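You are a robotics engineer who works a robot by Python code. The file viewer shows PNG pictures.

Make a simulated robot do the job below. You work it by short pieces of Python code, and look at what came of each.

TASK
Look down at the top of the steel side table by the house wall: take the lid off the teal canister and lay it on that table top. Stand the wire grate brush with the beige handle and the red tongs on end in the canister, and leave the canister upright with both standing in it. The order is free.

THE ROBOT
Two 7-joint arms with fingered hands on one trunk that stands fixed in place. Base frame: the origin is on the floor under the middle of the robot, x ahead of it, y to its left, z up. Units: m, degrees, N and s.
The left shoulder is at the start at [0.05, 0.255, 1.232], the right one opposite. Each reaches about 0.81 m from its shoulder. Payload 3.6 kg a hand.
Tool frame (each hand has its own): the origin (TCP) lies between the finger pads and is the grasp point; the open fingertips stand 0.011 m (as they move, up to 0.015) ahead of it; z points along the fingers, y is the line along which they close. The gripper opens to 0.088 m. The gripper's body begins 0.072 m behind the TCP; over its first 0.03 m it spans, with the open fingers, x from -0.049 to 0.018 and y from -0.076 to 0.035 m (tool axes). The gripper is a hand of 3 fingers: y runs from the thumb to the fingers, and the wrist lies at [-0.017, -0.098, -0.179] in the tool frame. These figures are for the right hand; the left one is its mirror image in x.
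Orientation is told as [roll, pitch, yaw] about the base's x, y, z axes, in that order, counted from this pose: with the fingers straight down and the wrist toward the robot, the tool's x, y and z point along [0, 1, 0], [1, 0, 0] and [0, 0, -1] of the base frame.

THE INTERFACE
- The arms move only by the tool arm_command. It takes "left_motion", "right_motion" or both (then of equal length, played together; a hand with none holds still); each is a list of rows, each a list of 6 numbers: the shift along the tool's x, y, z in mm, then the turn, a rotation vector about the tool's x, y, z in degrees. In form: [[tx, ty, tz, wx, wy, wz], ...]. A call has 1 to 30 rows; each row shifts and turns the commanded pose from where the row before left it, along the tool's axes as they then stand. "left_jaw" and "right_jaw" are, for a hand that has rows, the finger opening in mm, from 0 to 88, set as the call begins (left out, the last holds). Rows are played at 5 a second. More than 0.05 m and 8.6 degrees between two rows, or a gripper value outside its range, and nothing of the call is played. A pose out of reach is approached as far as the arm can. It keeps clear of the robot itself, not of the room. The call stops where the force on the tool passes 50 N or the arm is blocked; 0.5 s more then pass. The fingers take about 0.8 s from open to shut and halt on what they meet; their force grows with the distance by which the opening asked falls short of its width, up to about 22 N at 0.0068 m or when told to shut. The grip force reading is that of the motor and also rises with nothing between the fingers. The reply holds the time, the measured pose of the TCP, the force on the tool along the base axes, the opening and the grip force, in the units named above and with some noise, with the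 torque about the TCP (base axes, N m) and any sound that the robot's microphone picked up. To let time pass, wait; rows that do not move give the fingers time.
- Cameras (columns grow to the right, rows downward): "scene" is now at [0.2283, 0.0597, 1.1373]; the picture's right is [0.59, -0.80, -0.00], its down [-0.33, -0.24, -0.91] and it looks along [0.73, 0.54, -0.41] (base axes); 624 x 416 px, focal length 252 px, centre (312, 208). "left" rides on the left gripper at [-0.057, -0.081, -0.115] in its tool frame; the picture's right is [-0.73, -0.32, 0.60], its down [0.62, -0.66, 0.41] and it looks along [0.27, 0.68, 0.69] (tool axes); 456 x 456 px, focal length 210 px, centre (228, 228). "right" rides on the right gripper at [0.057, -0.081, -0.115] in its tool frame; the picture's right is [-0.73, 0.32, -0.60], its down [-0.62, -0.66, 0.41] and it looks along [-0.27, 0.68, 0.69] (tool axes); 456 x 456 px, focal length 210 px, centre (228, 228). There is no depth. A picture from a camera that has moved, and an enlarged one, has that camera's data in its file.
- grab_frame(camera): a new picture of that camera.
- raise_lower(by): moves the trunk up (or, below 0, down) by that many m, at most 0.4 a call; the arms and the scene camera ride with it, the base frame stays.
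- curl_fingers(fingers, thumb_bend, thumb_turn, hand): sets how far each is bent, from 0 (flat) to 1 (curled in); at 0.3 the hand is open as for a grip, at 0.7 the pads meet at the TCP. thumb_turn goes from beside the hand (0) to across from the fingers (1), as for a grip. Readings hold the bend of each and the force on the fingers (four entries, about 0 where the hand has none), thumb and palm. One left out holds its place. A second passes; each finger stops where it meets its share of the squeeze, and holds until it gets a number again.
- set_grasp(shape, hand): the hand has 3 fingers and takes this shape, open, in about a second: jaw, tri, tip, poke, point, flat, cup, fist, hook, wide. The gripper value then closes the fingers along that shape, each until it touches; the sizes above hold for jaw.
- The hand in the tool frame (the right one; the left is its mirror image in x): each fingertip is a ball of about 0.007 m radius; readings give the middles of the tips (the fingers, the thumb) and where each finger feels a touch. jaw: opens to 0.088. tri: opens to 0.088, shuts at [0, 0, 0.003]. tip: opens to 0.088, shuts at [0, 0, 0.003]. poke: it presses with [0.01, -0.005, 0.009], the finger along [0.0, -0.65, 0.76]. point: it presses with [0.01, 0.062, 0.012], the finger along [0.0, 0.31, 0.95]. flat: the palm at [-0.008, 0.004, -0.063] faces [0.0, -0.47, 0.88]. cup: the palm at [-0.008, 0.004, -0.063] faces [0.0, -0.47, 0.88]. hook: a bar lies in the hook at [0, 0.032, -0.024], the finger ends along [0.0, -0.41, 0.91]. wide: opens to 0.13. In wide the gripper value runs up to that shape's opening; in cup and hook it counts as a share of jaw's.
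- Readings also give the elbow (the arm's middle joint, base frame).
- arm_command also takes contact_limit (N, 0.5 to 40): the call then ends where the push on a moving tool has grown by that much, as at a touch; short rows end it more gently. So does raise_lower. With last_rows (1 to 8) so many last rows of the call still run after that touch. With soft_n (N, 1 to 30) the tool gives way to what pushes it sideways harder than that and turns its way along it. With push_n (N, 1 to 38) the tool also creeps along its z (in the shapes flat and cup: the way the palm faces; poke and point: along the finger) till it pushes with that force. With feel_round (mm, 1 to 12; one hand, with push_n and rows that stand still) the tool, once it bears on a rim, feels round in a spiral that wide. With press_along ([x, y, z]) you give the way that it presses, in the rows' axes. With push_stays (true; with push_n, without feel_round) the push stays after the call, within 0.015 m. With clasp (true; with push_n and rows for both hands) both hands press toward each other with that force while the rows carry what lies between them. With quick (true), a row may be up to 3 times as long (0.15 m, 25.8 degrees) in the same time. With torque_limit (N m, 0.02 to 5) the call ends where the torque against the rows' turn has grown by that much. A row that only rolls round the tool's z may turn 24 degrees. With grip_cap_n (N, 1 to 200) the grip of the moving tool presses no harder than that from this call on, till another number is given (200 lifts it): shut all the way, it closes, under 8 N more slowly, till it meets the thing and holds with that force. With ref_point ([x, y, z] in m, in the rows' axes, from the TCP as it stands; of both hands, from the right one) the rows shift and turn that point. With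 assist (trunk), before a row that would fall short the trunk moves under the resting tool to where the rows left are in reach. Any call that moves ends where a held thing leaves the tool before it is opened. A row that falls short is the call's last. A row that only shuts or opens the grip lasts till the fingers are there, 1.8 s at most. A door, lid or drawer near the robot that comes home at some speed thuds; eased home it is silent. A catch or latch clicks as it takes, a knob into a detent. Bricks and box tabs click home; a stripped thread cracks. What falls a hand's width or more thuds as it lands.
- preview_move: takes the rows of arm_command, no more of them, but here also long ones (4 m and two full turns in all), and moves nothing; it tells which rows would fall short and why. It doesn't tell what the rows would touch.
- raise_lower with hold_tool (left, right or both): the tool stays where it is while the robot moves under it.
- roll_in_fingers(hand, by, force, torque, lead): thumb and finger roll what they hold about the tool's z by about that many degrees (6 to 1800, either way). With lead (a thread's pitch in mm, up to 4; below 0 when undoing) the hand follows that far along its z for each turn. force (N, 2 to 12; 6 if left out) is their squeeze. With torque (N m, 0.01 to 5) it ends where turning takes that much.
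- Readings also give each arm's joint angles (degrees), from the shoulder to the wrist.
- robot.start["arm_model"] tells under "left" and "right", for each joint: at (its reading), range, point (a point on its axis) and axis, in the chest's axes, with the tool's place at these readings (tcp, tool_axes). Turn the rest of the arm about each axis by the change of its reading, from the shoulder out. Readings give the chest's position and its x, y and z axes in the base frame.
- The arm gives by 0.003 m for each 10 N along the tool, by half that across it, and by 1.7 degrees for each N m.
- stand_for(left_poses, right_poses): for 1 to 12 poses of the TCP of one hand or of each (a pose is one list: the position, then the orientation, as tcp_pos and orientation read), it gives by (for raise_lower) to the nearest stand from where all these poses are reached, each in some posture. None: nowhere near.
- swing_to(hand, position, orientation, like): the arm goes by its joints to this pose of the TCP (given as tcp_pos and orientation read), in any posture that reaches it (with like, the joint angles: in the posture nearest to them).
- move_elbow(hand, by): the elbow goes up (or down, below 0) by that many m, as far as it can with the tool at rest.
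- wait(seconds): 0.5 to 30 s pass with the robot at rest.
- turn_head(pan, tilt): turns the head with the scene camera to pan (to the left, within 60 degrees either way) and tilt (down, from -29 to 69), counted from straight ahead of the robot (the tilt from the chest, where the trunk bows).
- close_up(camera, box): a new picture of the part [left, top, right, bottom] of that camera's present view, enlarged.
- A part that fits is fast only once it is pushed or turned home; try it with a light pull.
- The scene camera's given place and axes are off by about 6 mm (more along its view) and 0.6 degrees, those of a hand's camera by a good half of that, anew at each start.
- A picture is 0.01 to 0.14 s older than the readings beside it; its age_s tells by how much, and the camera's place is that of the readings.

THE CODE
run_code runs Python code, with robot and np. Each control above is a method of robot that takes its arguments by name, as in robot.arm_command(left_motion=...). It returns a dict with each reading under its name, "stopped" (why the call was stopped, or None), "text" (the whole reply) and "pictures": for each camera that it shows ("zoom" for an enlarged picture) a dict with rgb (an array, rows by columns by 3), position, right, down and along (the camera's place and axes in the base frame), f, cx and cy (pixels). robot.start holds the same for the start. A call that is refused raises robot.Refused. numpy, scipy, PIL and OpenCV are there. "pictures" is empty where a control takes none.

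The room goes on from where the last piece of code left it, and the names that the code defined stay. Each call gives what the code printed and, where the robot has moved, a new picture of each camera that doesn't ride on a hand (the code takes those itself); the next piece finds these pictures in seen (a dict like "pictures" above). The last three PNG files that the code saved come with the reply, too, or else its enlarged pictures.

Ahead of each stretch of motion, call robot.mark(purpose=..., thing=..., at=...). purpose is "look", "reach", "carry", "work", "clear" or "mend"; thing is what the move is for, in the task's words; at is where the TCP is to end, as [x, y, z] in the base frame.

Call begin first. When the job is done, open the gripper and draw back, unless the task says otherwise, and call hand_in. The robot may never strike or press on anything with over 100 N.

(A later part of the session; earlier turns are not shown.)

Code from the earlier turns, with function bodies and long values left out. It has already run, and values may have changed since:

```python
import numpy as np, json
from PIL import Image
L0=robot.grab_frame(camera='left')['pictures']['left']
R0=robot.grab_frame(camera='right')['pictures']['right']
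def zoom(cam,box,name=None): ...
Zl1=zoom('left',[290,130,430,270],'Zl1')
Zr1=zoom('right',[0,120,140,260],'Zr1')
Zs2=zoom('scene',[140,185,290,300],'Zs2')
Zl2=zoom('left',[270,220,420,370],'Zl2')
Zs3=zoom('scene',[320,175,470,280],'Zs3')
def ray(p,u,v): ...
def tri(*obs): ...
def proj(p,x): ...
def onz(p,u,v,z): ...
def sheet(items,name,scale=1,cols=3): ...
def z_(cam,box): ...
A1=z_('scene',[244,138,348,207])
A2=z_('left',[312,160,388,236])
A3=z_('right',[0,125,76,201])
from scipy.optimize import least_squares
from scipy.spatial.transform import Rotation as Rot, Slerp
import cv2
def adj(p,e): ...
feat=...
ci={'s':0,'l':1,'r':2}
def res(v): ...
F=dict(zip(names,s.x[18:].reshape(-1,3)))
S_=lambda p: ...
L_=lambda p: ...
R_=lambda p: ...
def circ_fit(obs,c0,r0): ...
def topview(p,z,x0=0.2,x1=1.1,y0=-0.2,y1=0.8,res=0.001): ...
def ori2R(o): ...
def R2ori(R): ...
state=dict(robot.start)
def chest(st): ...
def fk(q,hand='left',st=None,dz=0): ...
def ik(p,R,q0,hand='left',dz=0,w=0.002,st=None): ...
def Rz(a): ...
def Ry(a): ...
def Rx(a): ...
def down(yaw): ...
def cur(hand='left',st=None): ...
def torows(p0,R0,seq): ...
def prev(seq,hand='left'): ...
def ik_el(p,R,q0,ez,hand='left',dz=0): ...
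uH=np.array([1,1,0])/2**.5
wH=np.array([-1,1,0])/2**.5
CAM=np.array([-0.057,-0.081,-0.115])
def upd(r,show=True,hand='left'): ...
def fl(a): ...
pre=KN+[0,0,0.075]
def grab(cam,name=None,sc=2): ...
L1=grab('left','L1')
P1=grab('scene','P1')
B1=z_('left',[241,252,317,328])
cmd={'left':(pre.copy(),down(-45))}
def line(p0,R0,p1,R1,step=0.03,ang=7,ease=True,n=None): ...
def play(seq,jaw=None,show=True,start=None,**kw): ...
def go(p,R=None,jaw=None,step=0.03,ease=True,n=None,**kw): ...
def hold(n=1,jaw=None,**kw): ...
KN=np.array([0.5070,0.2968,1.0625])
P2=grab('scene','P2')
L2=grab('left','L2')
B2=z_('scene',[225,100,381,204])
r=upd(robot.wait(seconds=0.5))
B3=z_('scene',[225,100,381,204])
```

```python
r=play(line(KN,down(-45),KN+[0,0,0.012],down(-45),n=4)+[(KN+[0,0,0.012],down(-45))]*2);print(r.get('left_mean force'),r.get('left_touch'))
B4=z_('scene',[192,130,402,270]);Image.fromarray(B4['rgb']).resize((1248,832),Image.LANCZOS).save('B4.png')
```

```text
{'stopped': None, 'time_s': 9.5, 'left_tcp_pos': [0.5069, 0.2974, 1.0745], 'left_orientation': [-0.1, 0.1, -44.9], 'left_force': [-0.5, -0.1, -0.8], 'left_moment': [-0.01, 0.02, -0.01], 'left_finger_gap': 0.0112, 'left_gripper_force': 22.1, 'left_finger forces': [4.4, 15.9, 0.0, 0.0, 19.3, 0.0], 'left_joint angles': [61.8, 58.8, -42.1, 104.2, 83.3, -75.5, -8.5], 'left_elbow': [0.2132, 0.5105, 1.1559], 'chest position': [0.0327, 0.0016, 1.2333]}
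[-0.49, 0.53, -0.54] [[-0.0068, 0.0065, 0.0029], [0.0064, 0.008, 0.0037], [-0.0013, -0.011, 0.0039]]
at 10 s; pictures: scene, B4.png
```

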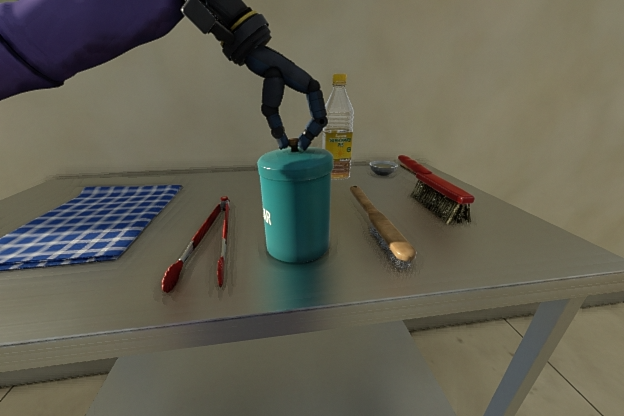

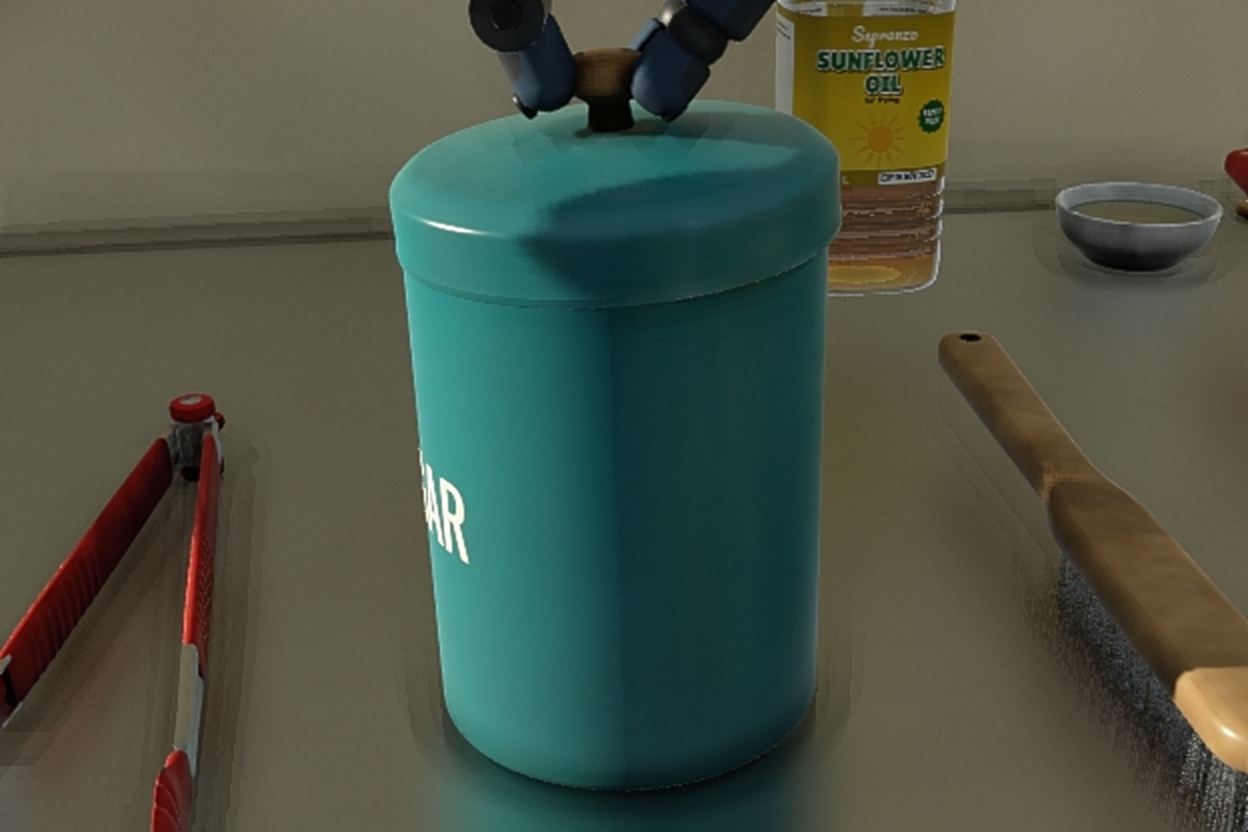

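```python
from scipy.ndimage import gaussian_filter1d
def path(wps,vmax=0.034,amax=7.0,smooth=0.02,ramp=0.3,start=None):
    """wps: list of (p,R); rounded corners, eased ends"""
    W=[start or cmd['left']]+[(np.array(p,float),R) for p,R in wps]
    k=vmax/amax
    P=[W[0][0]];Q=[W[0][1]]
    for (p0,R0),(p1,R1) in zip(W[:-1],W[1:]):
        rv=Rot.from_matrix(R0.T@R1).as_rotvec()
        L=max(np.linalg.norm(p1-p0),np.degrees(np.linalg.norm(rv))*k);n=max(1,int(L/0.001))
        for i in range(1,n+1):
            P.append(p0+(p1-p0)*i/n);Q.append(R0@Rot.from_rotvec(rv*i/n).as_matrix())
    P=np.array(P);Q=np.array(Q).reshape(-1,9)
    sg=smooth/0.001
    if sg>0:
        m=int(4*sg)+1
        P=gaussian_filter1d(np.pad(P,((m,m),(0,0)),'edge'),sg,axis=0);Q=gaussian_filter1d(np.pad(Q,((m,m),(0,0)),'edge'),sg,axis=0)
    Rs=Rot.from_matrix(Q.reshape(-1,3,3))
    ds=np.maximum(np.linalg.norm(np.diff(P,axis=0),axis=1),np.degrees((Rs[:-1].inv()*Rs[1:]).magnitude())*k)
    s=np.r_[0,np.cumsum(ds)];L=s[-1]
    n=int(np.ceil(L/vmax/(1-ramp)))
    t=np.linspace(0,1,2001);v=np.minimum(1,np.minimum(t,1-t)/ramp);S=np.cumsum(v);S=S/S[-1]*L
    out=[]
    for i in range(1,n):
        j=np.searchsorted(s,np.interp(i/n,t,S));out.append((P[j],Rs[j].as_matrix()))
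    out.append(W[-1]);return out
LP=np.array([0.607,0.413,0.942])
Rd=down(-45)
seq=path([([KN[0],KN[1],1.125],Rd),([LP[0],LP[1],1.125],Rd),(LP+[0,0,0.016],Rd)],vmax=0.034,smooth=0.018)
for p,R in seq: print(np.round(p,3))
r=robot.preview_move(left_motion=torows(*cmd['left'],seq+[(LP-[0,0,0.008],Rd)]));print(r['text'])
if 'every row' in r['text']:
    robot.mark(purpose='carry',thing='lid of the teal canister',at=fl(LP))
    r=play(seq);print(r.get('left_touch'))
    L3=grab('left','L3');R3=grab('right','R3');P3=grab('scene','P3')
```

```text
[0.507 0.297 1.078]
[0.507 0.297 1.09 ]
[0.508 0.298 1.108]
[0.52  0.312 1.124]
[0.542 0.337 1.125]
[0.563 0.362 1.125]
[0.585 0.387 1.125]
[0.604 0.41  1.114]
[0.607 0.413 1.082]
[0.607 0.413 1.049]
[0.607 0.413 1.016]
[0.607 0.413 0.99 ]
[0.607 0.413 0.972]
[0.607 0.413 0.962]
[0.607 0.413 0.958]
every row is in reach
left fingertips at the last pose, as now bent (base frame): [[0.608, 0.398, 0.931], [0.622, 0.412, 0.931], [0.594, 0.423, 0.932]]
{'stopped': None, 'time_s': 12.8, 'left_tcp_pos': [0.6078, 0.4143, 0.9587], 'left_orientation': [-0.1, 0.1, -44.9], 'left_force': [0.0, 0.3, -0.5], 'left_moment': [0.0, 0.03, -0.02], 'left_finger_gap': 0.0119, 'left_gripper_force': 15.4, 'left_finger forces': [1.1, 13.7, 0.0, 0.0, 13.8, 0.0], 'left_joint angles': [62.3, 45.5, -41.9, 55.6, 85.6, -70.2, -49.4], 'left_elbow': [0.2575, 0.461, 1.1308], 'chest position': [0.033, 0.0016, 1.2336]}
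[[-0.0052, 0.0065, 0.0018], [0.0081, 0.0075, 0.0028], [0.0005, -0.0112, 0.003]]
at 13 s; pictures: scene, L3.png, R3.png, P3.png
```

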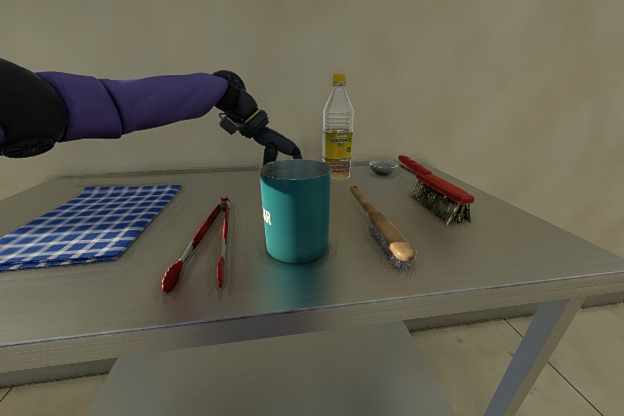

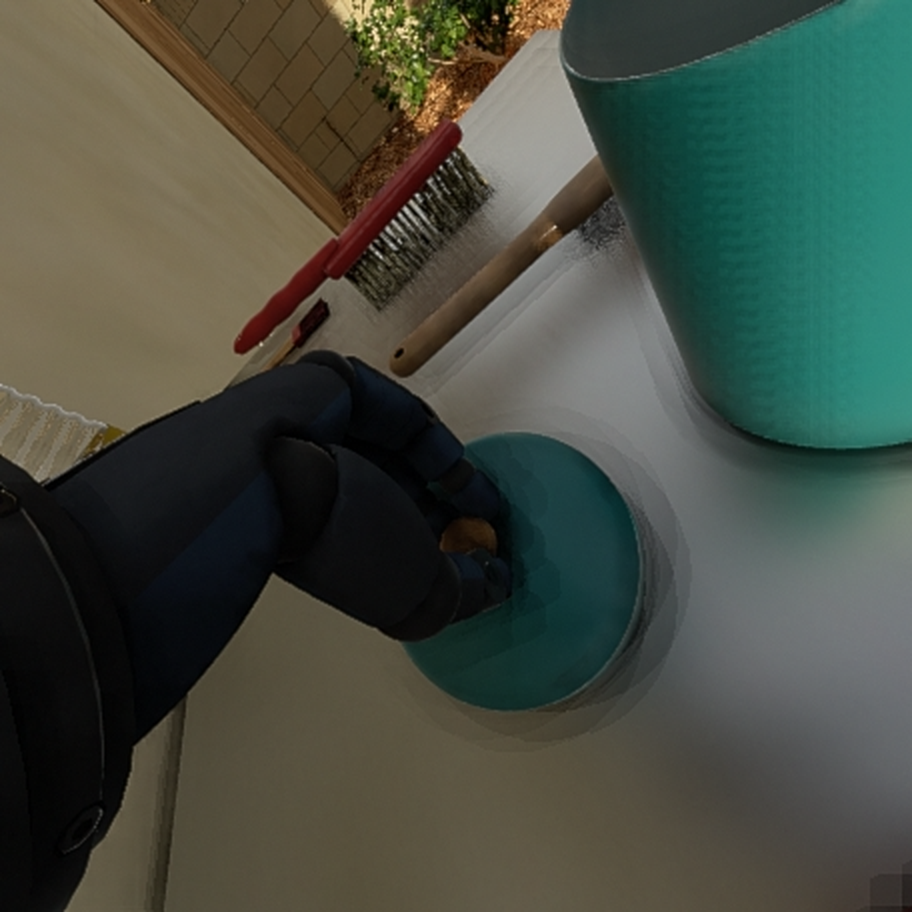

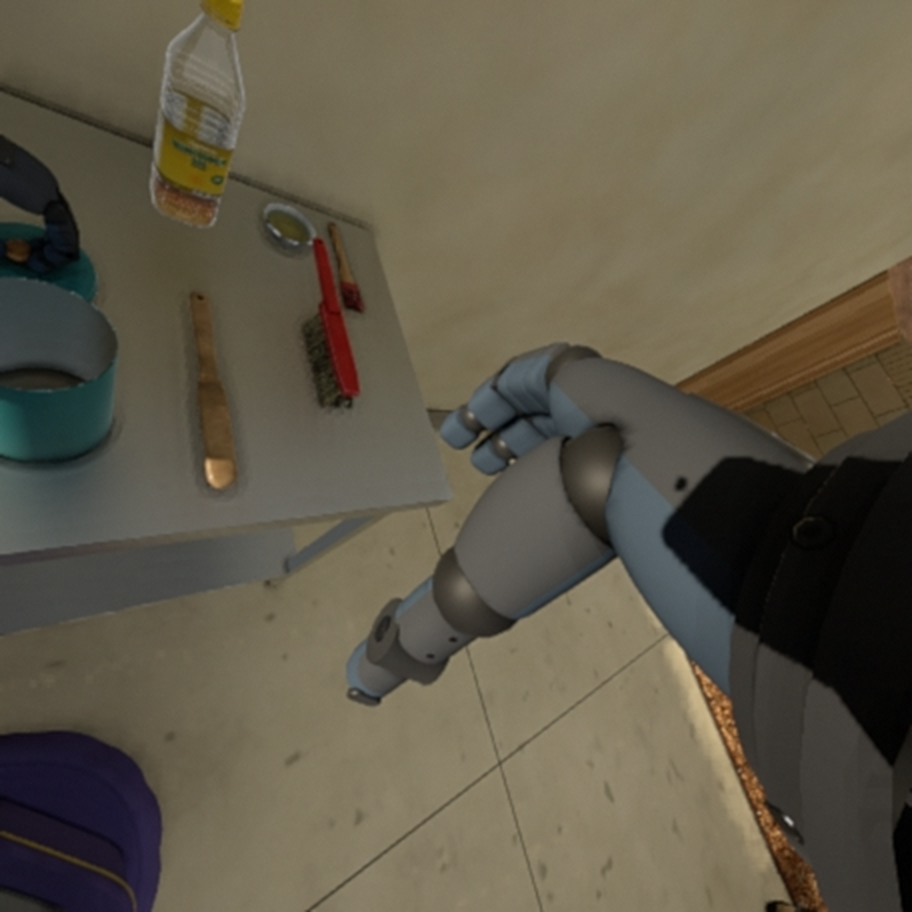

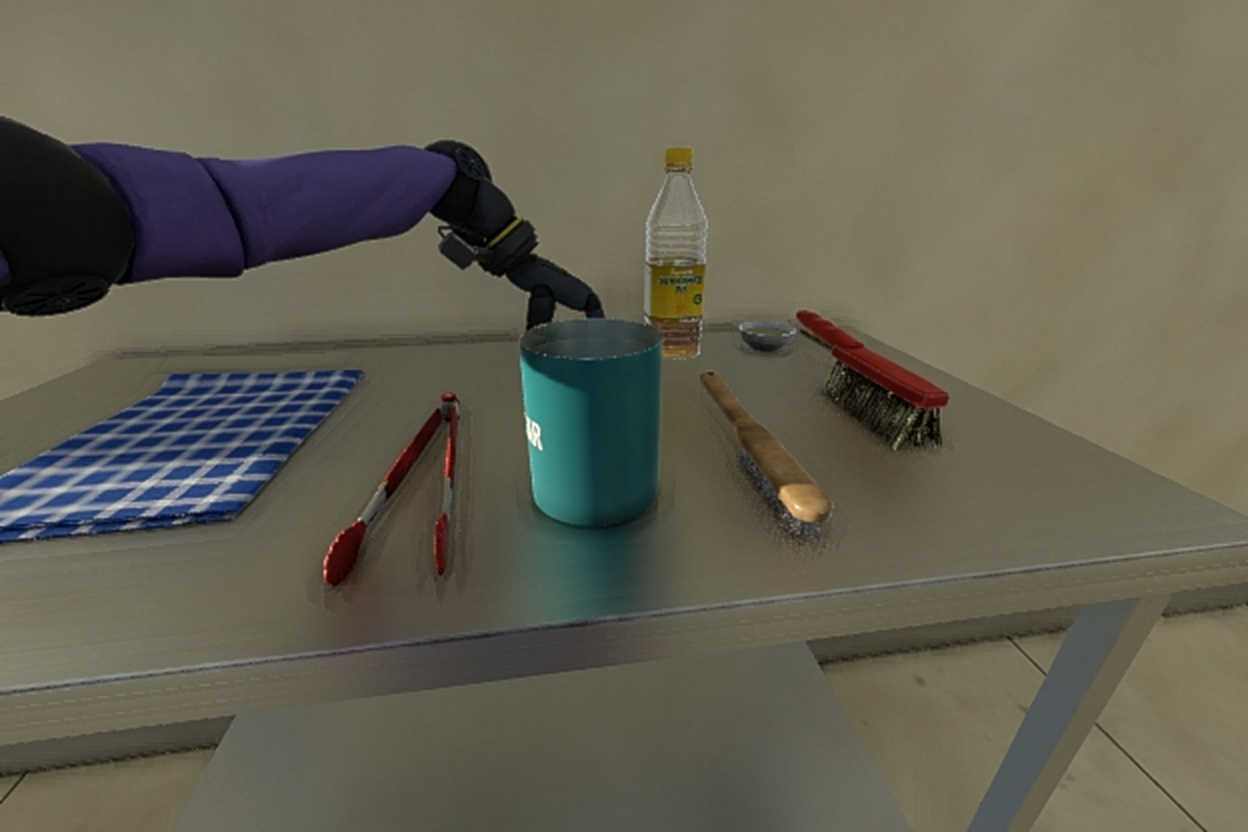

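```python
r=go(LP+[0,0,-0.004],n=7,ease=False,contact_limit=3.0);print(r['text'][:200]);print(r.get('left_touch'))
L4=grab('left','L4')
D1=z_('right',[0,85,90,175]);Image.fromarray(D1['rgb']).resize((912,912),Image.LANCZOS).save('D1.png')
```

```text
{'stopped': "stopped in row 7 (left hand): the force on the tool changed by as much as was asked; the commanded pose now lies on the row's line, as far along as the tool got", 'time_s': 14.9, 'left_tcp_pos': [0.6065, 0.4127, 0.9405], 'left_orientation': [-0.1, 0.3, -44.9], 'left_force': [0.1, -0.3, 2.2], 'left_moment': [0.03, 0.06, -0.04], 'left_finger_gap': 0.0129, 'left_gripper_force': 17.8, 'left_finger forces': [1.6, 16.7, 0.0, 0.1, 17.4, 0.1], 'left_joint angles': [61.1, 44.4, -41.8, 53.7, 85.4, -68.9, -51.1], 'left_elbow': [0.2579, 0.4607, 1.1231], 'chest position': [0.0328, 0.0014, 1.2336]}
time_s: 14.9
left_tcp_pos: [0.6065, 0.4127, 0.9405]
left_orientation: [-0.1, 0.3, -44.9]
left_force: [0.1, -0.3, 2.2]
left_moment: [0.03, 0.06, -0.04]
left_finger_gap: 0.0129
left_gripper_force: 17.8

[[-0.0047, 0.0084, 0.0029], [0.008, 0.0089, 0.0026], [0.0017, -0.0097, 0.0032]]
at 15 s; pictures: scene, L4.png, D1.png
```

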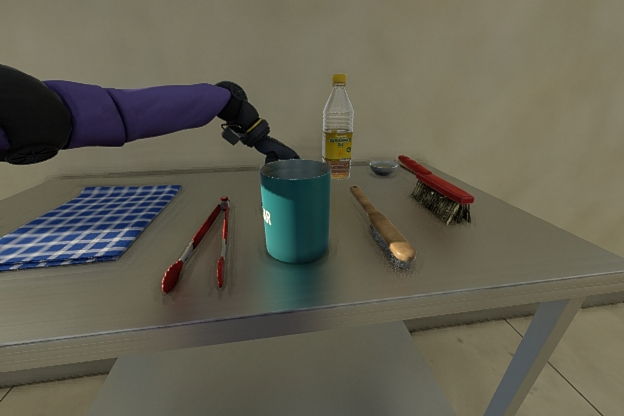

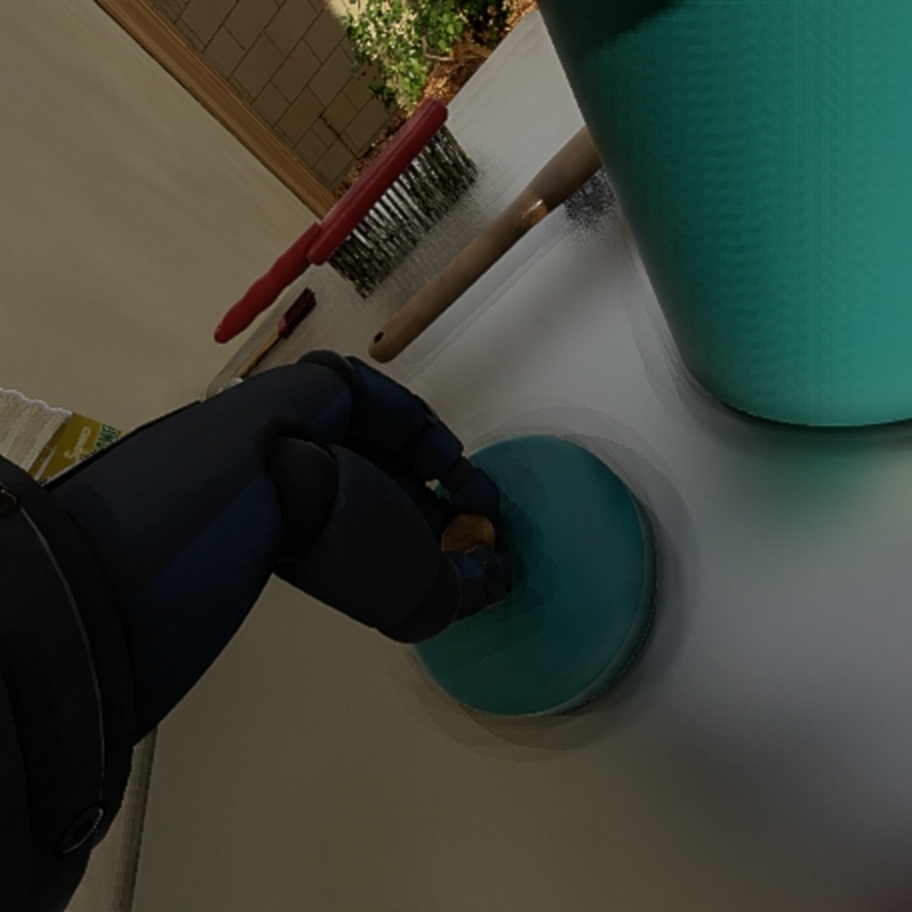

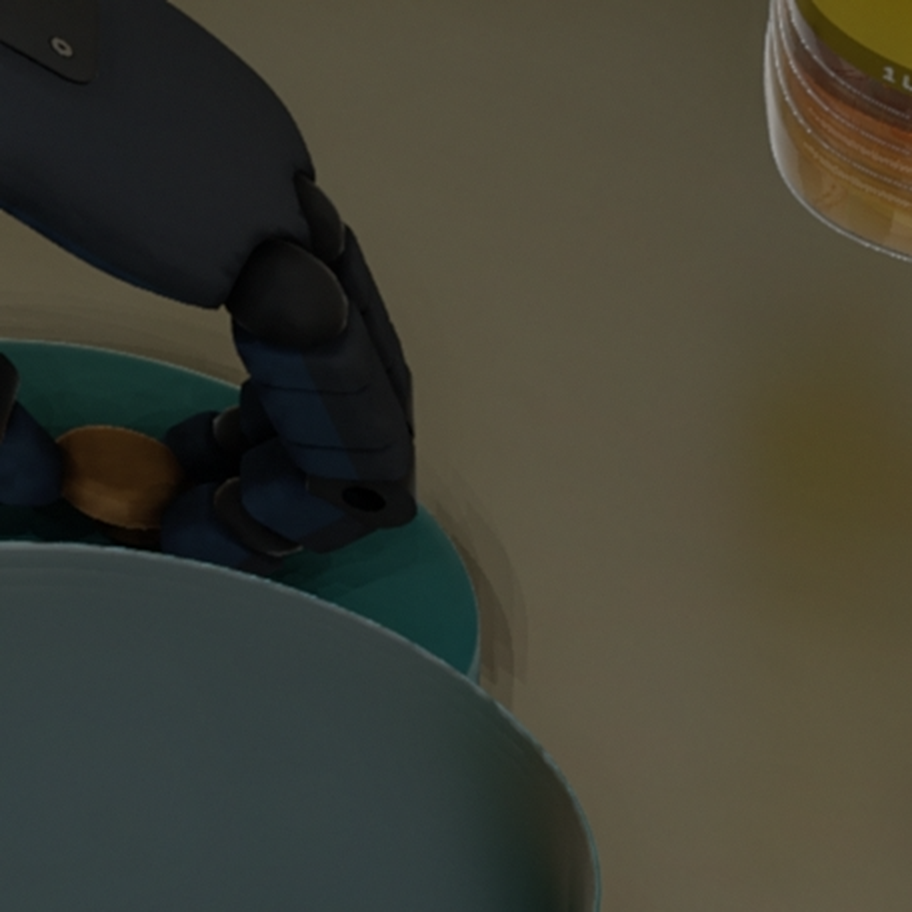

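```python
def sv(p,name,sc=2):
    Image.fromarray(p['rgb']).resize((p['rgb'].shape[1]*sc,p['rgb'].shape[0]*sc),Image.LANCZOS).save(name+'.png')
def mark_on(p,pts,name,sc=2,lines=()):
    im=np.array(Image.fromarray(p['rgb']).resize((p['rgb'].shape[1]*sc,p['rgb'].shape[0]*sc),Image.LANCZOS))
    for x in pts:
        u=proj(p,x)*sc;cv2.circle(im,(int(u[0]),int(u[1])),3,(255,255,0),-1)
    for ln in lines:
        U=np.array([proj(p,x)*sc for x in ln]).astype(np.int32);cv2.polylines(im,[U],False,(255,0,255),1)
    Image.fromarray(im).save(name+'.png')
G1=z_('left',[175,50,315,190]);sv(G1,'G1')
G2=z_('scene',[190,70,346,174])
p,R=cur();pts=fk(state['left_joint angles'])[2]
mark_on(S_(G2),[p+R@CAM,pts[5],pts[6],pts[4]],'G2')
G3=z_('right',[60,135,180,255]);sv(G3,'G3')
print(tri((G1,(378/2-175)*456/140,(338/2-50)*456/140),(R_(Zr1),326,94),(S_(Zs3),156,47)))
print(proj(S_(P2),KN+Rd@CAM)*2)
```

```text
(array([0.718 , 0.3046, 0.9403]), [2.6, 0.4, 2.8])
[432.3336  95.402 ]
at 15 s; pictures: G1.png, G2.png, G3.png
```

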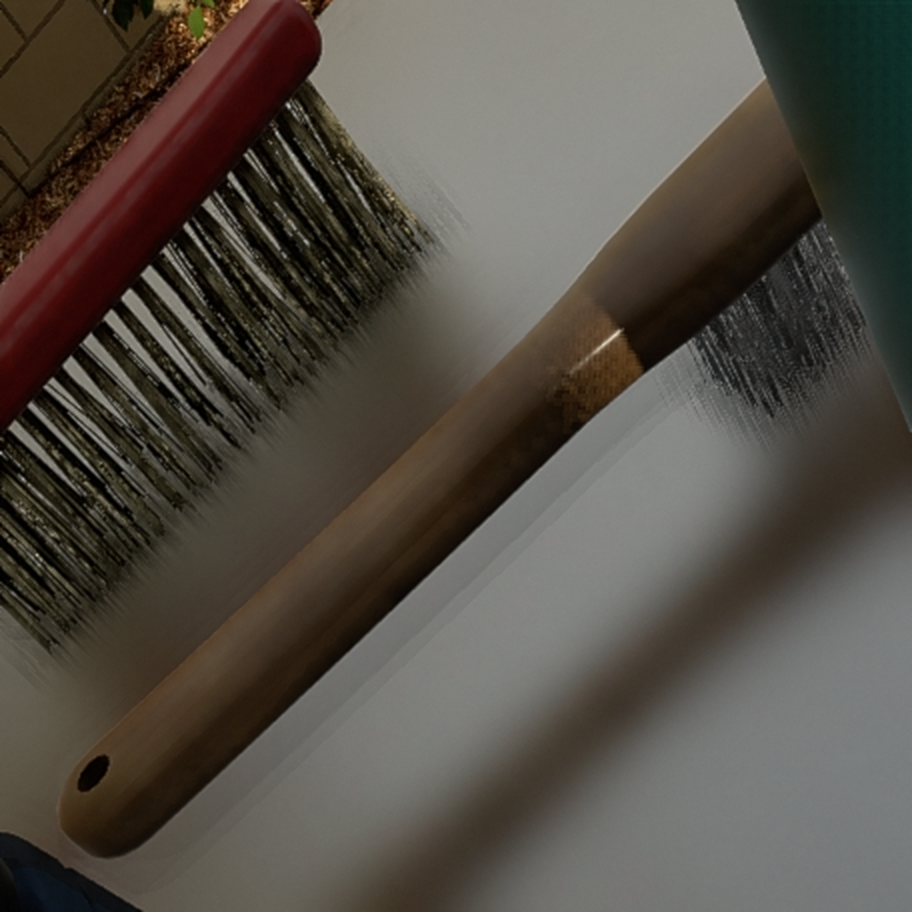

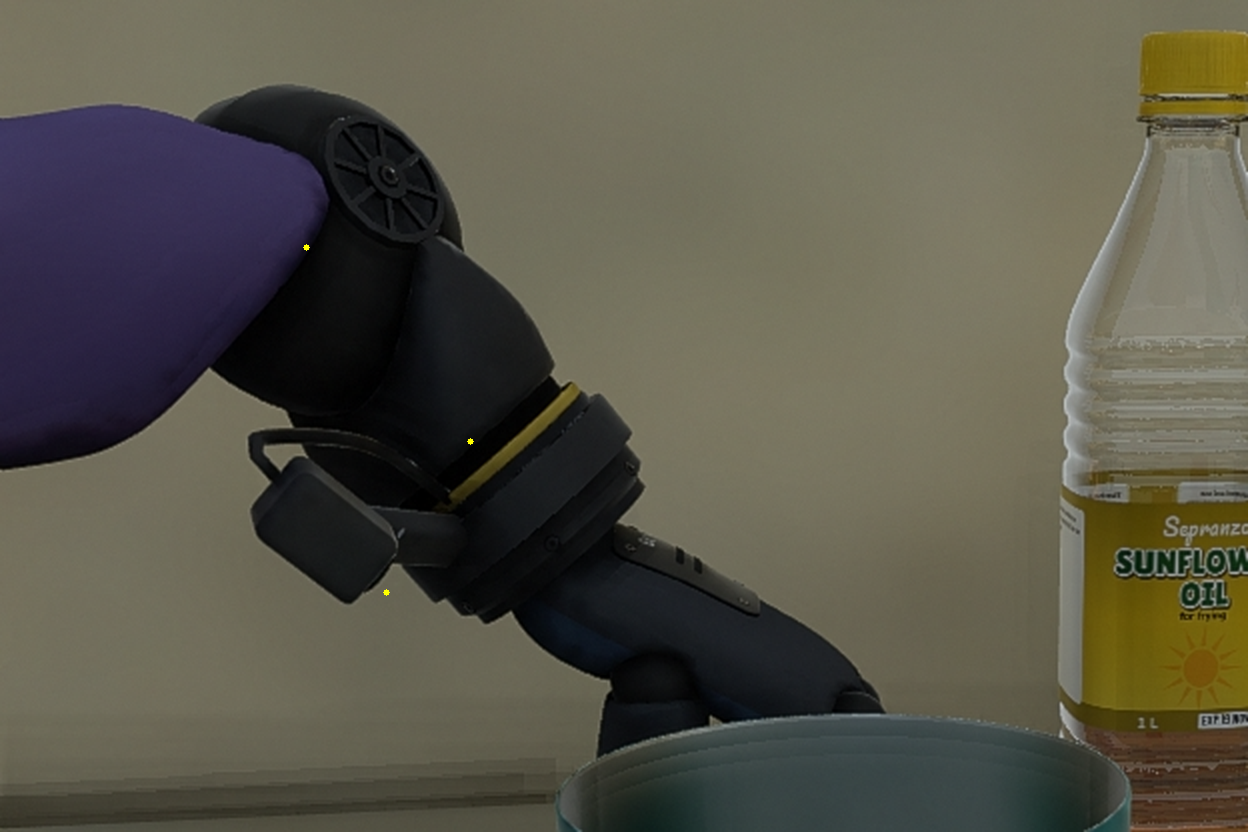

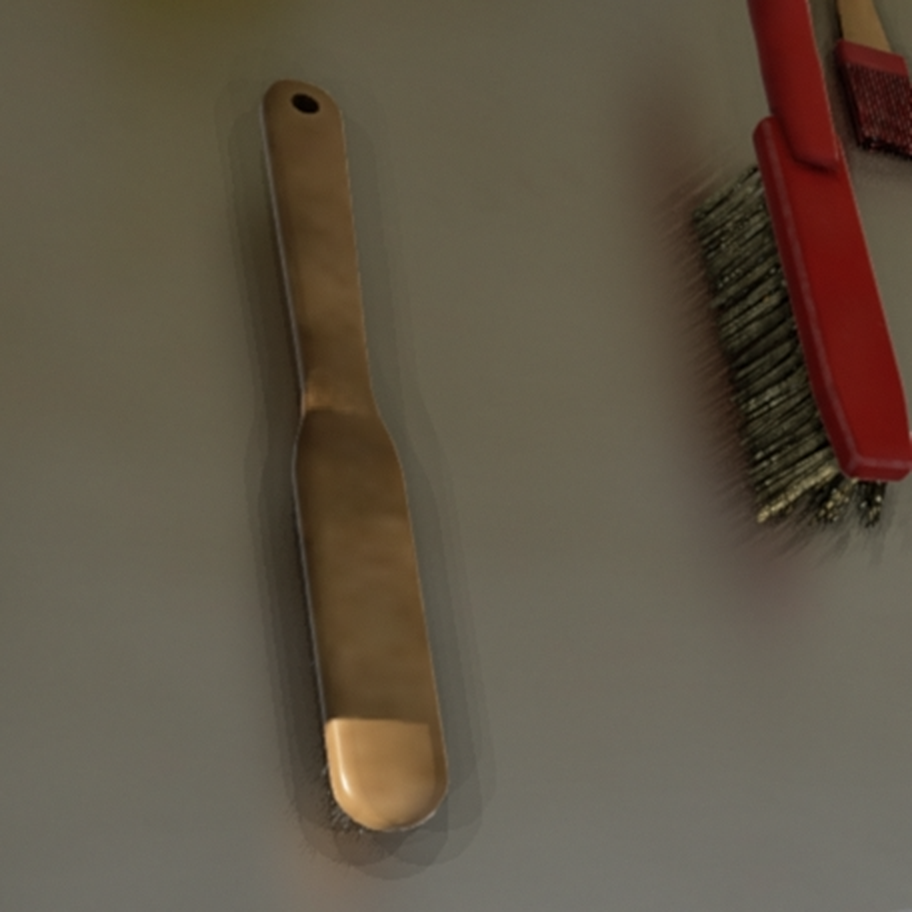

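```python
def adjc(p,e):
    # errors in the camera's own frame
    q=dict(p);M=np.array([p['right'],p['down'],p['along']]).T
    q['position']=p['position']+M@e[:3];M2=M@Rot.from_rotvec(e[3:6]).as_matrix()
    q['right'],q['down'],q['along']=M2.T
    return q
feat['hole']=[('s',Zs3,156,47),('l',Zl1,51,144),('r',Zr1,326,94),('l',G1,47,386.5),('r',G3,152.5,51.5),('s',B2,520.5,347),('s',B4,485,169)]
feat['knobtop']=[('s',A1,312.5,61),('l',A2,217,167),('r',A3,85,177),('l',B1,212.5,221.5)]
feat['corner']=[('l',L0,440,61),('r',R0,225.5,249),('l',L1,258.5,129.5),('l',L2,244.5,108.5)]
feat['Rme']=[('s',Zs2,341,259),('l',Zl2,329,151)]
names=list(feat);X0=np.array([F[n] for n in names])
def res(v):
    E=v[:18].reshape(3,6);X=v[18:].reshape(-1,3);r=[]
    for n,x in zip(names,X):
        for c,p,u,w in feat[n]:
            s=np.hypot(0.7,p['f']*0.002)
            if n in('shR','shL'): s*=2
            r+=list((proj(adjc(p,E[ci[c]]),x)-[u,w])/s)
    for c,(sp,sr) in enumerate(((.004,.35),(.002,.2),(.002,.2))):
        r+=list(E[c,:3]/sp)+list(np.degrees(E[c,3:])/sr)
    return np.array(r)
s=least_squares(res,np.r_[np.zeros(18),X0.ravel()],x_scale=0.005)
E=s.x[:18].reshape(3,6);print(s.cost);print(E[:,:3]*1000,np.degrees(E[:,3:]))
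F=dict(zip(names,s.x[18:].reshape(-1,3)))
for n in names:print(n,F[n])
S_=lambda p:adjc(p,E[0]);L_=lambda p:adjc(p,E[1]);R_=lambda p:adjc(p,E[2])
print(tri(*[({'s':S_,'l':L_,'r':R_}[c](p),u,v) for c,p,u,v in feat['hole']]))
H1=z_('scene',[244,140,348,209]);sv(H1,'H1')
# brush outline from the right camera on the plane of its top
for nm,(u,v) in dict(endTip=(297,81),hL1=(268,150),hR1=(345,150),hL2=(300,370),hR2=(369,370),neckL=(303,410),neckR=(377,410),headL=(296,470),headR=(404,475),tipL=(330,780),tipR=(447,775),tip=(390,830)).items():
    x=onz(R_(G3),u/2,v/2,0.937);print(nm,np.round(x,4),'s %.4f w %.4f'%(x@uH,x@wH))
```

```text
5.198440803317793
[[-1.0397  3.0071  0.4768]
 [-1.115   0.5475 -0.3561]
 [ 0.7552  1.4755 -0.2929]] [[-0.3881 -0.1984  0.1255]
 [-0.0184 -0.1097  0.0655]
 [-0.0099  0.117  -0.0632]]
knobtop [0.5085 0.2972 1.061 ]
hole [0.7204 0.3039 0.9371]
shR [0.5695 0.1363 0.9306]
shL [0.5518 0.1573 0.9305]
piv [0.5201 0.5141 0.9273]
Rms [0.423  0.3832 0.9191]
Lms [0.3887 0.4165 0.9199]
Rme [0.3952 0.3491 0.9146]
Lme [0.3537 0.3893 0.9159]
corner [ 0.7567 -0.1456  0.9   ]
towel [0.3071 0.4949 0.8999]
(array([0.7202, 0.3037, 0.9372]), [0.6, 0.1, 0.2, 0.3, 0.6, 0.1, 0.1])
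endTip [0.7249 0.3109 0.937 ] s 0.7324 w -0.2927
hL1 [0.6947 0.2967 0.937 ] s 0.7010 w -0.2814
hR1 [0.7148 0.2847 0.937 ] s 0.7068 w -0.3042
hL2 [0.6357 0.2369 0.937 ] s 0.6170 w -0.2820
hR2 [0.6512 0.225  0.937 ] s 0.6196 w -0.3014
neckL [0.625  0.2271 0.937 ] s 0.6025 w -0.2814
neckR [0.6412 0.2141 0.937 ] s 0.6048 w -0.3020
headL [0.6069 0.2146 0.937 ] s 0.5809 w -0.2774
headR [0.6282 0.1942 0.937 ] s 0.5815 w -0.3069
tipL [0.5342 0.1444 0.937 ] s 0.4798 w -0.2756
tipR [0.5554 0.1227 0.937 ] s 0.4795 w -0.3060
tip [0.5321 0.1234 0.937 ] s 0.4635 w -0.2889
at 15 s; pictures: H1.png
```

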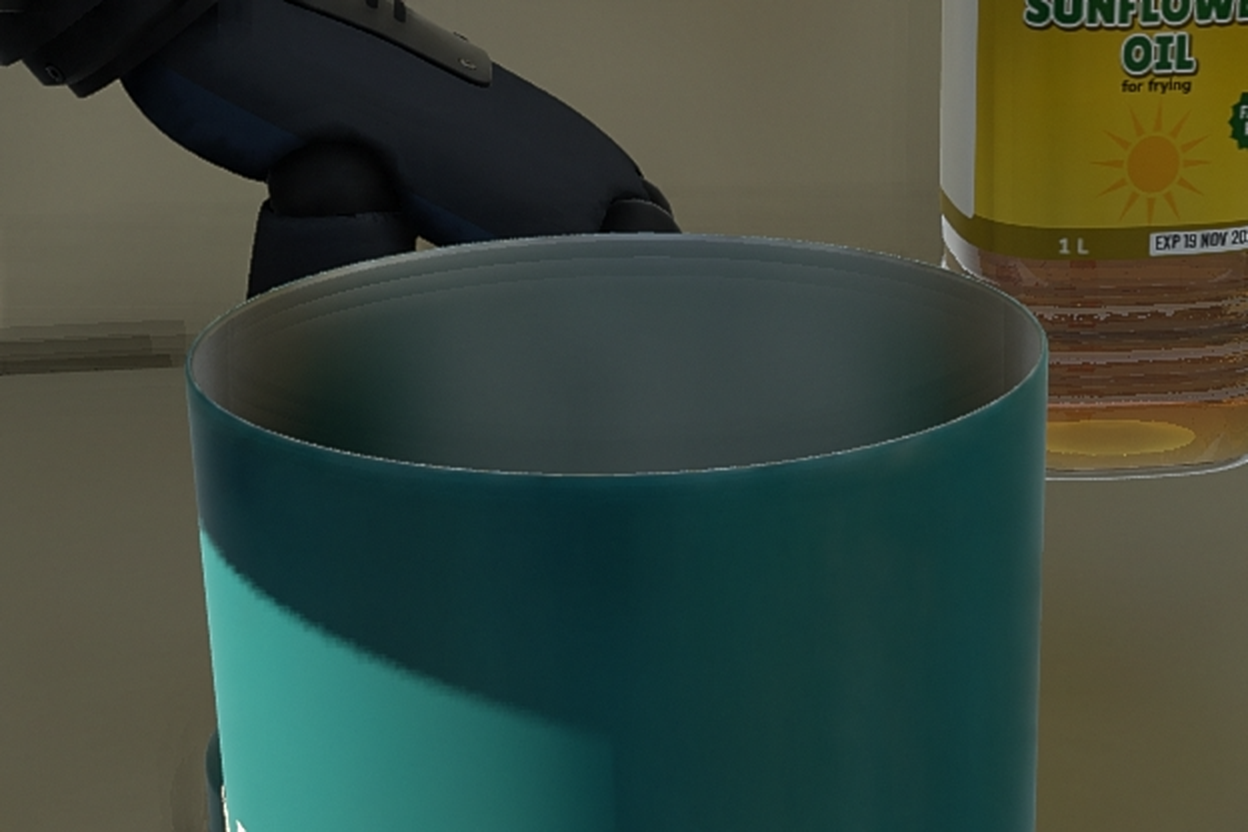

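```python
B2a=dict(P1);B2a.update(f=P1['f']*4,cx=(312-225)*4,cy=(208-60)*4)
p1=np.array([0.5072,0.2967,1.1374]);Rp1=ori2R([-0.1,0.1,-44.9])
p2=np.array([0.5061,0.2967,1.0623])
absol=[('s',B2a,p1+Rp1@[-0.0094,0.0507,0.0105],860/2,326/2,4),('s',B2a,p1+Rp1@[0,-0.0525,0.009],225/2,320/2,4),
       ('s',B3,p2+Rp1@[0,-0.0163,0.0015],472/2,420/2,4),('s',B3,p2+Rp1@[-0.0101,0.0122,0.0031],630/2,428/2,4),
       ('l',L1,p1+Rp1@[-0.0094,0.0507,0.0023],445/2,433/2,2.5),('l',L1,p1+Rp1@[0.01,0.0505,0.0031],414/2,460/2,2.5),('l',L1,p1+Rp1@[0,-0.0515,0.0007],527/2,686/2,3.5)]
def res2(v):
    E=v[:18].reshape(3,6)
    r=[(proj(adjc(p,E[ci[c]]),x)-[u,w])/s for c,p,x,u,w,s in absol]
    return np.r_[res(v),np.ravel(r)]
s=least_squares(res2,np.r_[np.zeros(18),X0.ravel()],x_scale=0.005)
E=s.x[:18].reshape(3,6);print(s.cost,np.round(s.fun[-14:],1));print(E[:,:3]*1000,np.degrees(E[:,3:]))
F=dict(zip(names,s.x[18:].reshape(-1,3)))
for n in names:print(n,F[n])
rim=[(S_(H1),u/2,v/2) for u,v in((188,365),(300,443),(450,467),(600,474),(800,459),(950,423),(1046,352),(950,268),(800,242),(620,234),(450,245),(300,278))]
rim+=[(R_(D1),u/2,v/2) for u,v in((30,543),(200,562),(400,637),(540,755),(600,880))]
rim+=[(L_(L3),u/2,v/2) for u,v in((562,45),(600,79),(700,62),(830,5))]
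cf=circ_fit(rim,[.507,.296,1.035],.052);print(cf)
def handle_pt(s_,z): 
    w=F['hole']@wH
    x=uH*s_+wH*w;x[2]=z;return x
print(F['hole']@uH,F['hole']@wH)
for s_ in (0.645,0.655,0.665):
  for roll in (0,6,10):
    g=handle_pt(s_,0.934);R=down(-45)@Rx(roll)
    print(s_,roll,np.round(g,3),'cam',np.round(g+R@CAM,3),robot.preview_move(left_motion=torows(*cmd['left'],[(LP+[0,0,.09],Rd),(g+[0,0,.1],R),(g,R),(g+[0,0,.17],R)]))['text'].split('\n')[0])
```

```text
9.317297757012348 [ 0.1 -0.2  0.3  0.  -0.3 -1.4  0.6 -0.5  0.2  0.2  0.4  0.5  0.3 -0.4]
[[-0.7365 -1.0497 -0.3616]
 [-2.3298 -0.8052 -1.7145]
 [ 0.8909  0.4953 -0.8929]] [[-0.4589 -0.2793  0.3393]
 [ 0.0056 -0.1103  0.0933]
 [ 0.0211  0.1104 -0.0106]]
knobtop [0.5079 0.2968 1.0647]
hole [0.7194 0.3039 0.9403]
shR [0.5688 0.1368 0.9343]
shL [0.5511 0.1578 0.9343]
piv [0.5193 0.5132 0.9322]
Rms [0.4226 0.383  0.9239]
Lms [0.3885 0.4162 0.9249]
Rme [0.395  0.3491 0.9194]
Lme [0.3536 0.3891 0.9209]
corner [ 0.7545 -0.1435  0.9043]
towel [0.3071 0.4942 0.9056]
(array([0.507 , 0.2976, 1.0351, 0.0531]), array([-0.7, -0.1, -0.5,  0.1,  0.5,  0.4, -0.1,  0.5, -0.6, -0.1,  1.1,
        0.5, -1.2, -0.4, -0.2, -0.8,  0.4, -0.2,  0.6,  0.8, -0.1]))
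0.7236072252334586 -0.2937976958784673
0.645 0 [0.664 0.248 0.934] cam [0.566 0.265 1.049] every row is in reach
0.645 6 [0.664 0.248 0.934] cam [0.575 0.256 1.057] every row is in reach
0.645 10 [0.664 0.248 0.934] cam [0.581 0.25  1.061] every row is in reach
0.655 0 [0.671 0.255 0.934] cam [0.573 0.272 1.049] every row is in reach
0.655 6 [0.671 0.255 0.934] cam [0.582 0.264 1.057] every row is in reach
0.655 10 [0.671 0.255 0.934] cam [0.588 0.257 1.061] every row is in reach
0.665 0 [0.678 0.262 0.934] cam [0.58  0.279 1.049] every row is in reach
0.665 6 [0.678 0.262 0.934] cam [0.589 0.271 1.057] every row is in reach
0.665 10 [0.678 0.262 0.934] cam [0.595 0.264 1.061] every row is in reach
at 15 s; pictures: scene
```

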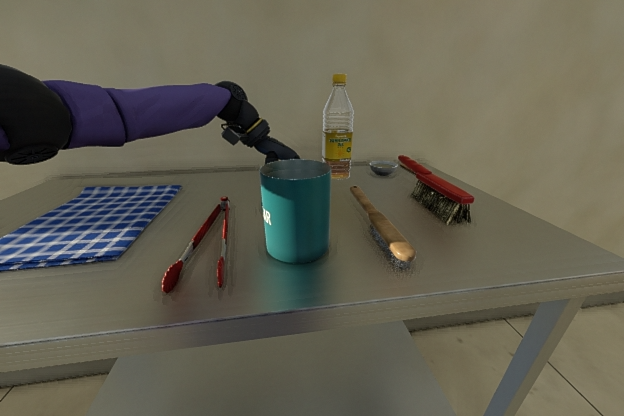

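```python
CC=np.array([0.507,0.2975]);CR=0.053;RIM=1.035;TZ=0.900
def sw(s_,w,z): 
    x=uH*s_+wH*w;x[2]=z;return x
def dcan(x,solid=True):
    rr=np.hypot(*(x[:2]-CC))-CR;dz=x[2]-RIM
    if solid: return np.hypot(max(rr,0),max(dz,0)) if max(rr,dz)>0 else max(rr,dz)
    return np.hypot(rr,max(dz,0))
def handsph(gap=0.05):
    h=gap/2+0.007
    return {'f1':([.01,h,0],.009),'f2':([-.01,h,0],.009),'fk':([0,h+.02,-.035],.02),'fb':([0,.03,-.07],.02),'t':([0,-h,0],.009),'t2':([0,-h-.012,-.03],.013),'t3':([0,-.035,-.06],.016),
     'palm':([.013,0,-.085],.03),'palm2':([.013,-.035,-.10],.033),'ring':([.017,-.058,-.126],.04),'wrist':([.017,-.098,-.179],.045),'cam':([-.062,-.093,-.127],.02)}
def clear(seq,gap=0.05,el=None):
    best=(9,None,None)
    for i,(p,R) in enumerate(seq):
        for n,(c,r) in handsph(gap).items():
            d=dcan(p+R@np.array(c))-r
            if d<best[0]:best=(round(d,4),n,i)
    return best
WB=-0.2935;SB=0.643
RB=down(-45)@Rx(6)
GB=sw(SB,WB,0.9345)
preB=GB-RB[:,2]*0.04
p0=cmd['left'][0]
seq=path([(p0+[0,0,0.085],Rd),(sw(0.70,-0.25,1.03),RB),(GB-RB[:,2]*0.085,RB),(preB,RB)],vmax=0.034,smooth=0.015)
for p,R in seq: print(np.round(p,3),clear([(p,R)]))
print('at grasp',clear([(GB,RB)]))
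r=robot.preview_move(left_motion=torows(*cmd['left'],seq+[(GB,RB)]));print(r['text'])
if 'every row' in r['text'] and clear(seq)[0]>0.02:
    robot.mark(purpose='clear',thing='lid of the teal canister',at=fl(p0+[0,0,0.085]))
    hold(1,jaw=50)
    robot.mark(purpose='reach',thing='wire grate brush with the beige handle',at=fl(GB))
    r=play(seq)
    L5=grab('left','L5');R5=grab('right','R5');P5=grab('scene','P5')
```

```text
[0.606 0.413 0.945] (np.float64(0.072), 'cam', 0)
[0.606 0.413 0.958] (np.float64(0.0783), 'cam', 0)
[0.607 0.413 0.98 ] (np.float64(0.0811), 'fb', 0)
[0.607 0.412 1.009] (np.float64(0.0813), 'f2', 0)
[0.622 0.391 1.026] (np.float64(0.0829), 'f2', 0)
[0.64  0.364 1.028] (np.float64(0.0787), 't2', 0)
[0.659 0.336 1.029] (np.float64(0.0785), 't2', 0)
[0.67  0.305 1.028] (np.float64(0.0775), 't2', 0)
[0.67  0.272 1.023] (np.float64(0.0712), 't2', 0)
[0.668 0.246 1.011] (np.float64(0.0691), 't2', 0)
[0.666 0.243 0.991] (np.float64(0.0672), 't2', 0)
[0.665 0.244 0.978] (np.float64(0.0617), 'cam', 0)
[0.665 0.244 0.974] (np.float64(0.0575), 'cam', 0)
at grasp (np.float64(0.0183), 'cam', 0)
every row is in reach
left fingertips at the last pose, as now bent (base frame): [[0.664, 0.231, 0.931], [0.678, 0.245, 0.931], [0.652, 0.258, 0.935]]
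{'stopped': None, 'time_s': 16.3, 'left_tcp_pos': [0.6068, 0.4129, 0.9402], 'left_orientation': [0.0, 0.1, -44.9], 'left_force': [0.9, 0.6, 0.9], 'left_moment': [-0.04, 0.0, -0.02], 'left_finger_gap': 0.049, 'left_gripper_force': 0.1, 'left_finger forces': [0.1, 0.1, 0.1, 0.0, 0.0, 0.1], 'left_joint angles': [61.0, 44.4, -41.7, 53.8, 85.5, -68.7, -51.1], 'left_elbow': [0.2579, 0.4607, 1.1231], 'chest position': [0.0329, 0.0016, 1.2336]}
{'stopped': None, 'time_s': 19.3, 'left_tcp_pos': [0.6666, 0.2446, 0.9769], 'left_orientation': [0.0, 5.9, -45.2], 'left_force': [-0.4, -0.1, -0.1], 'left_moment': [0.03, -0.02, 0.0], 'left_finger_gap': 0.0495, 'left_gripper_force': 0.1, 'left_finger forces': [0.0, 0.0, 0.0, 0.1, 0.1, 0.0], 'left_joint angles': [74.2, 23.7, -51.7, 46.7, 72.2, -70.3, -32.6], 'left_elbow': [0.3323, 0.3587, 1.148], 'chest position': [0.0348, 0.0002, 1.2331]}
at 19 s; pictures: scene, L5.png, R5.png, P5.png
```

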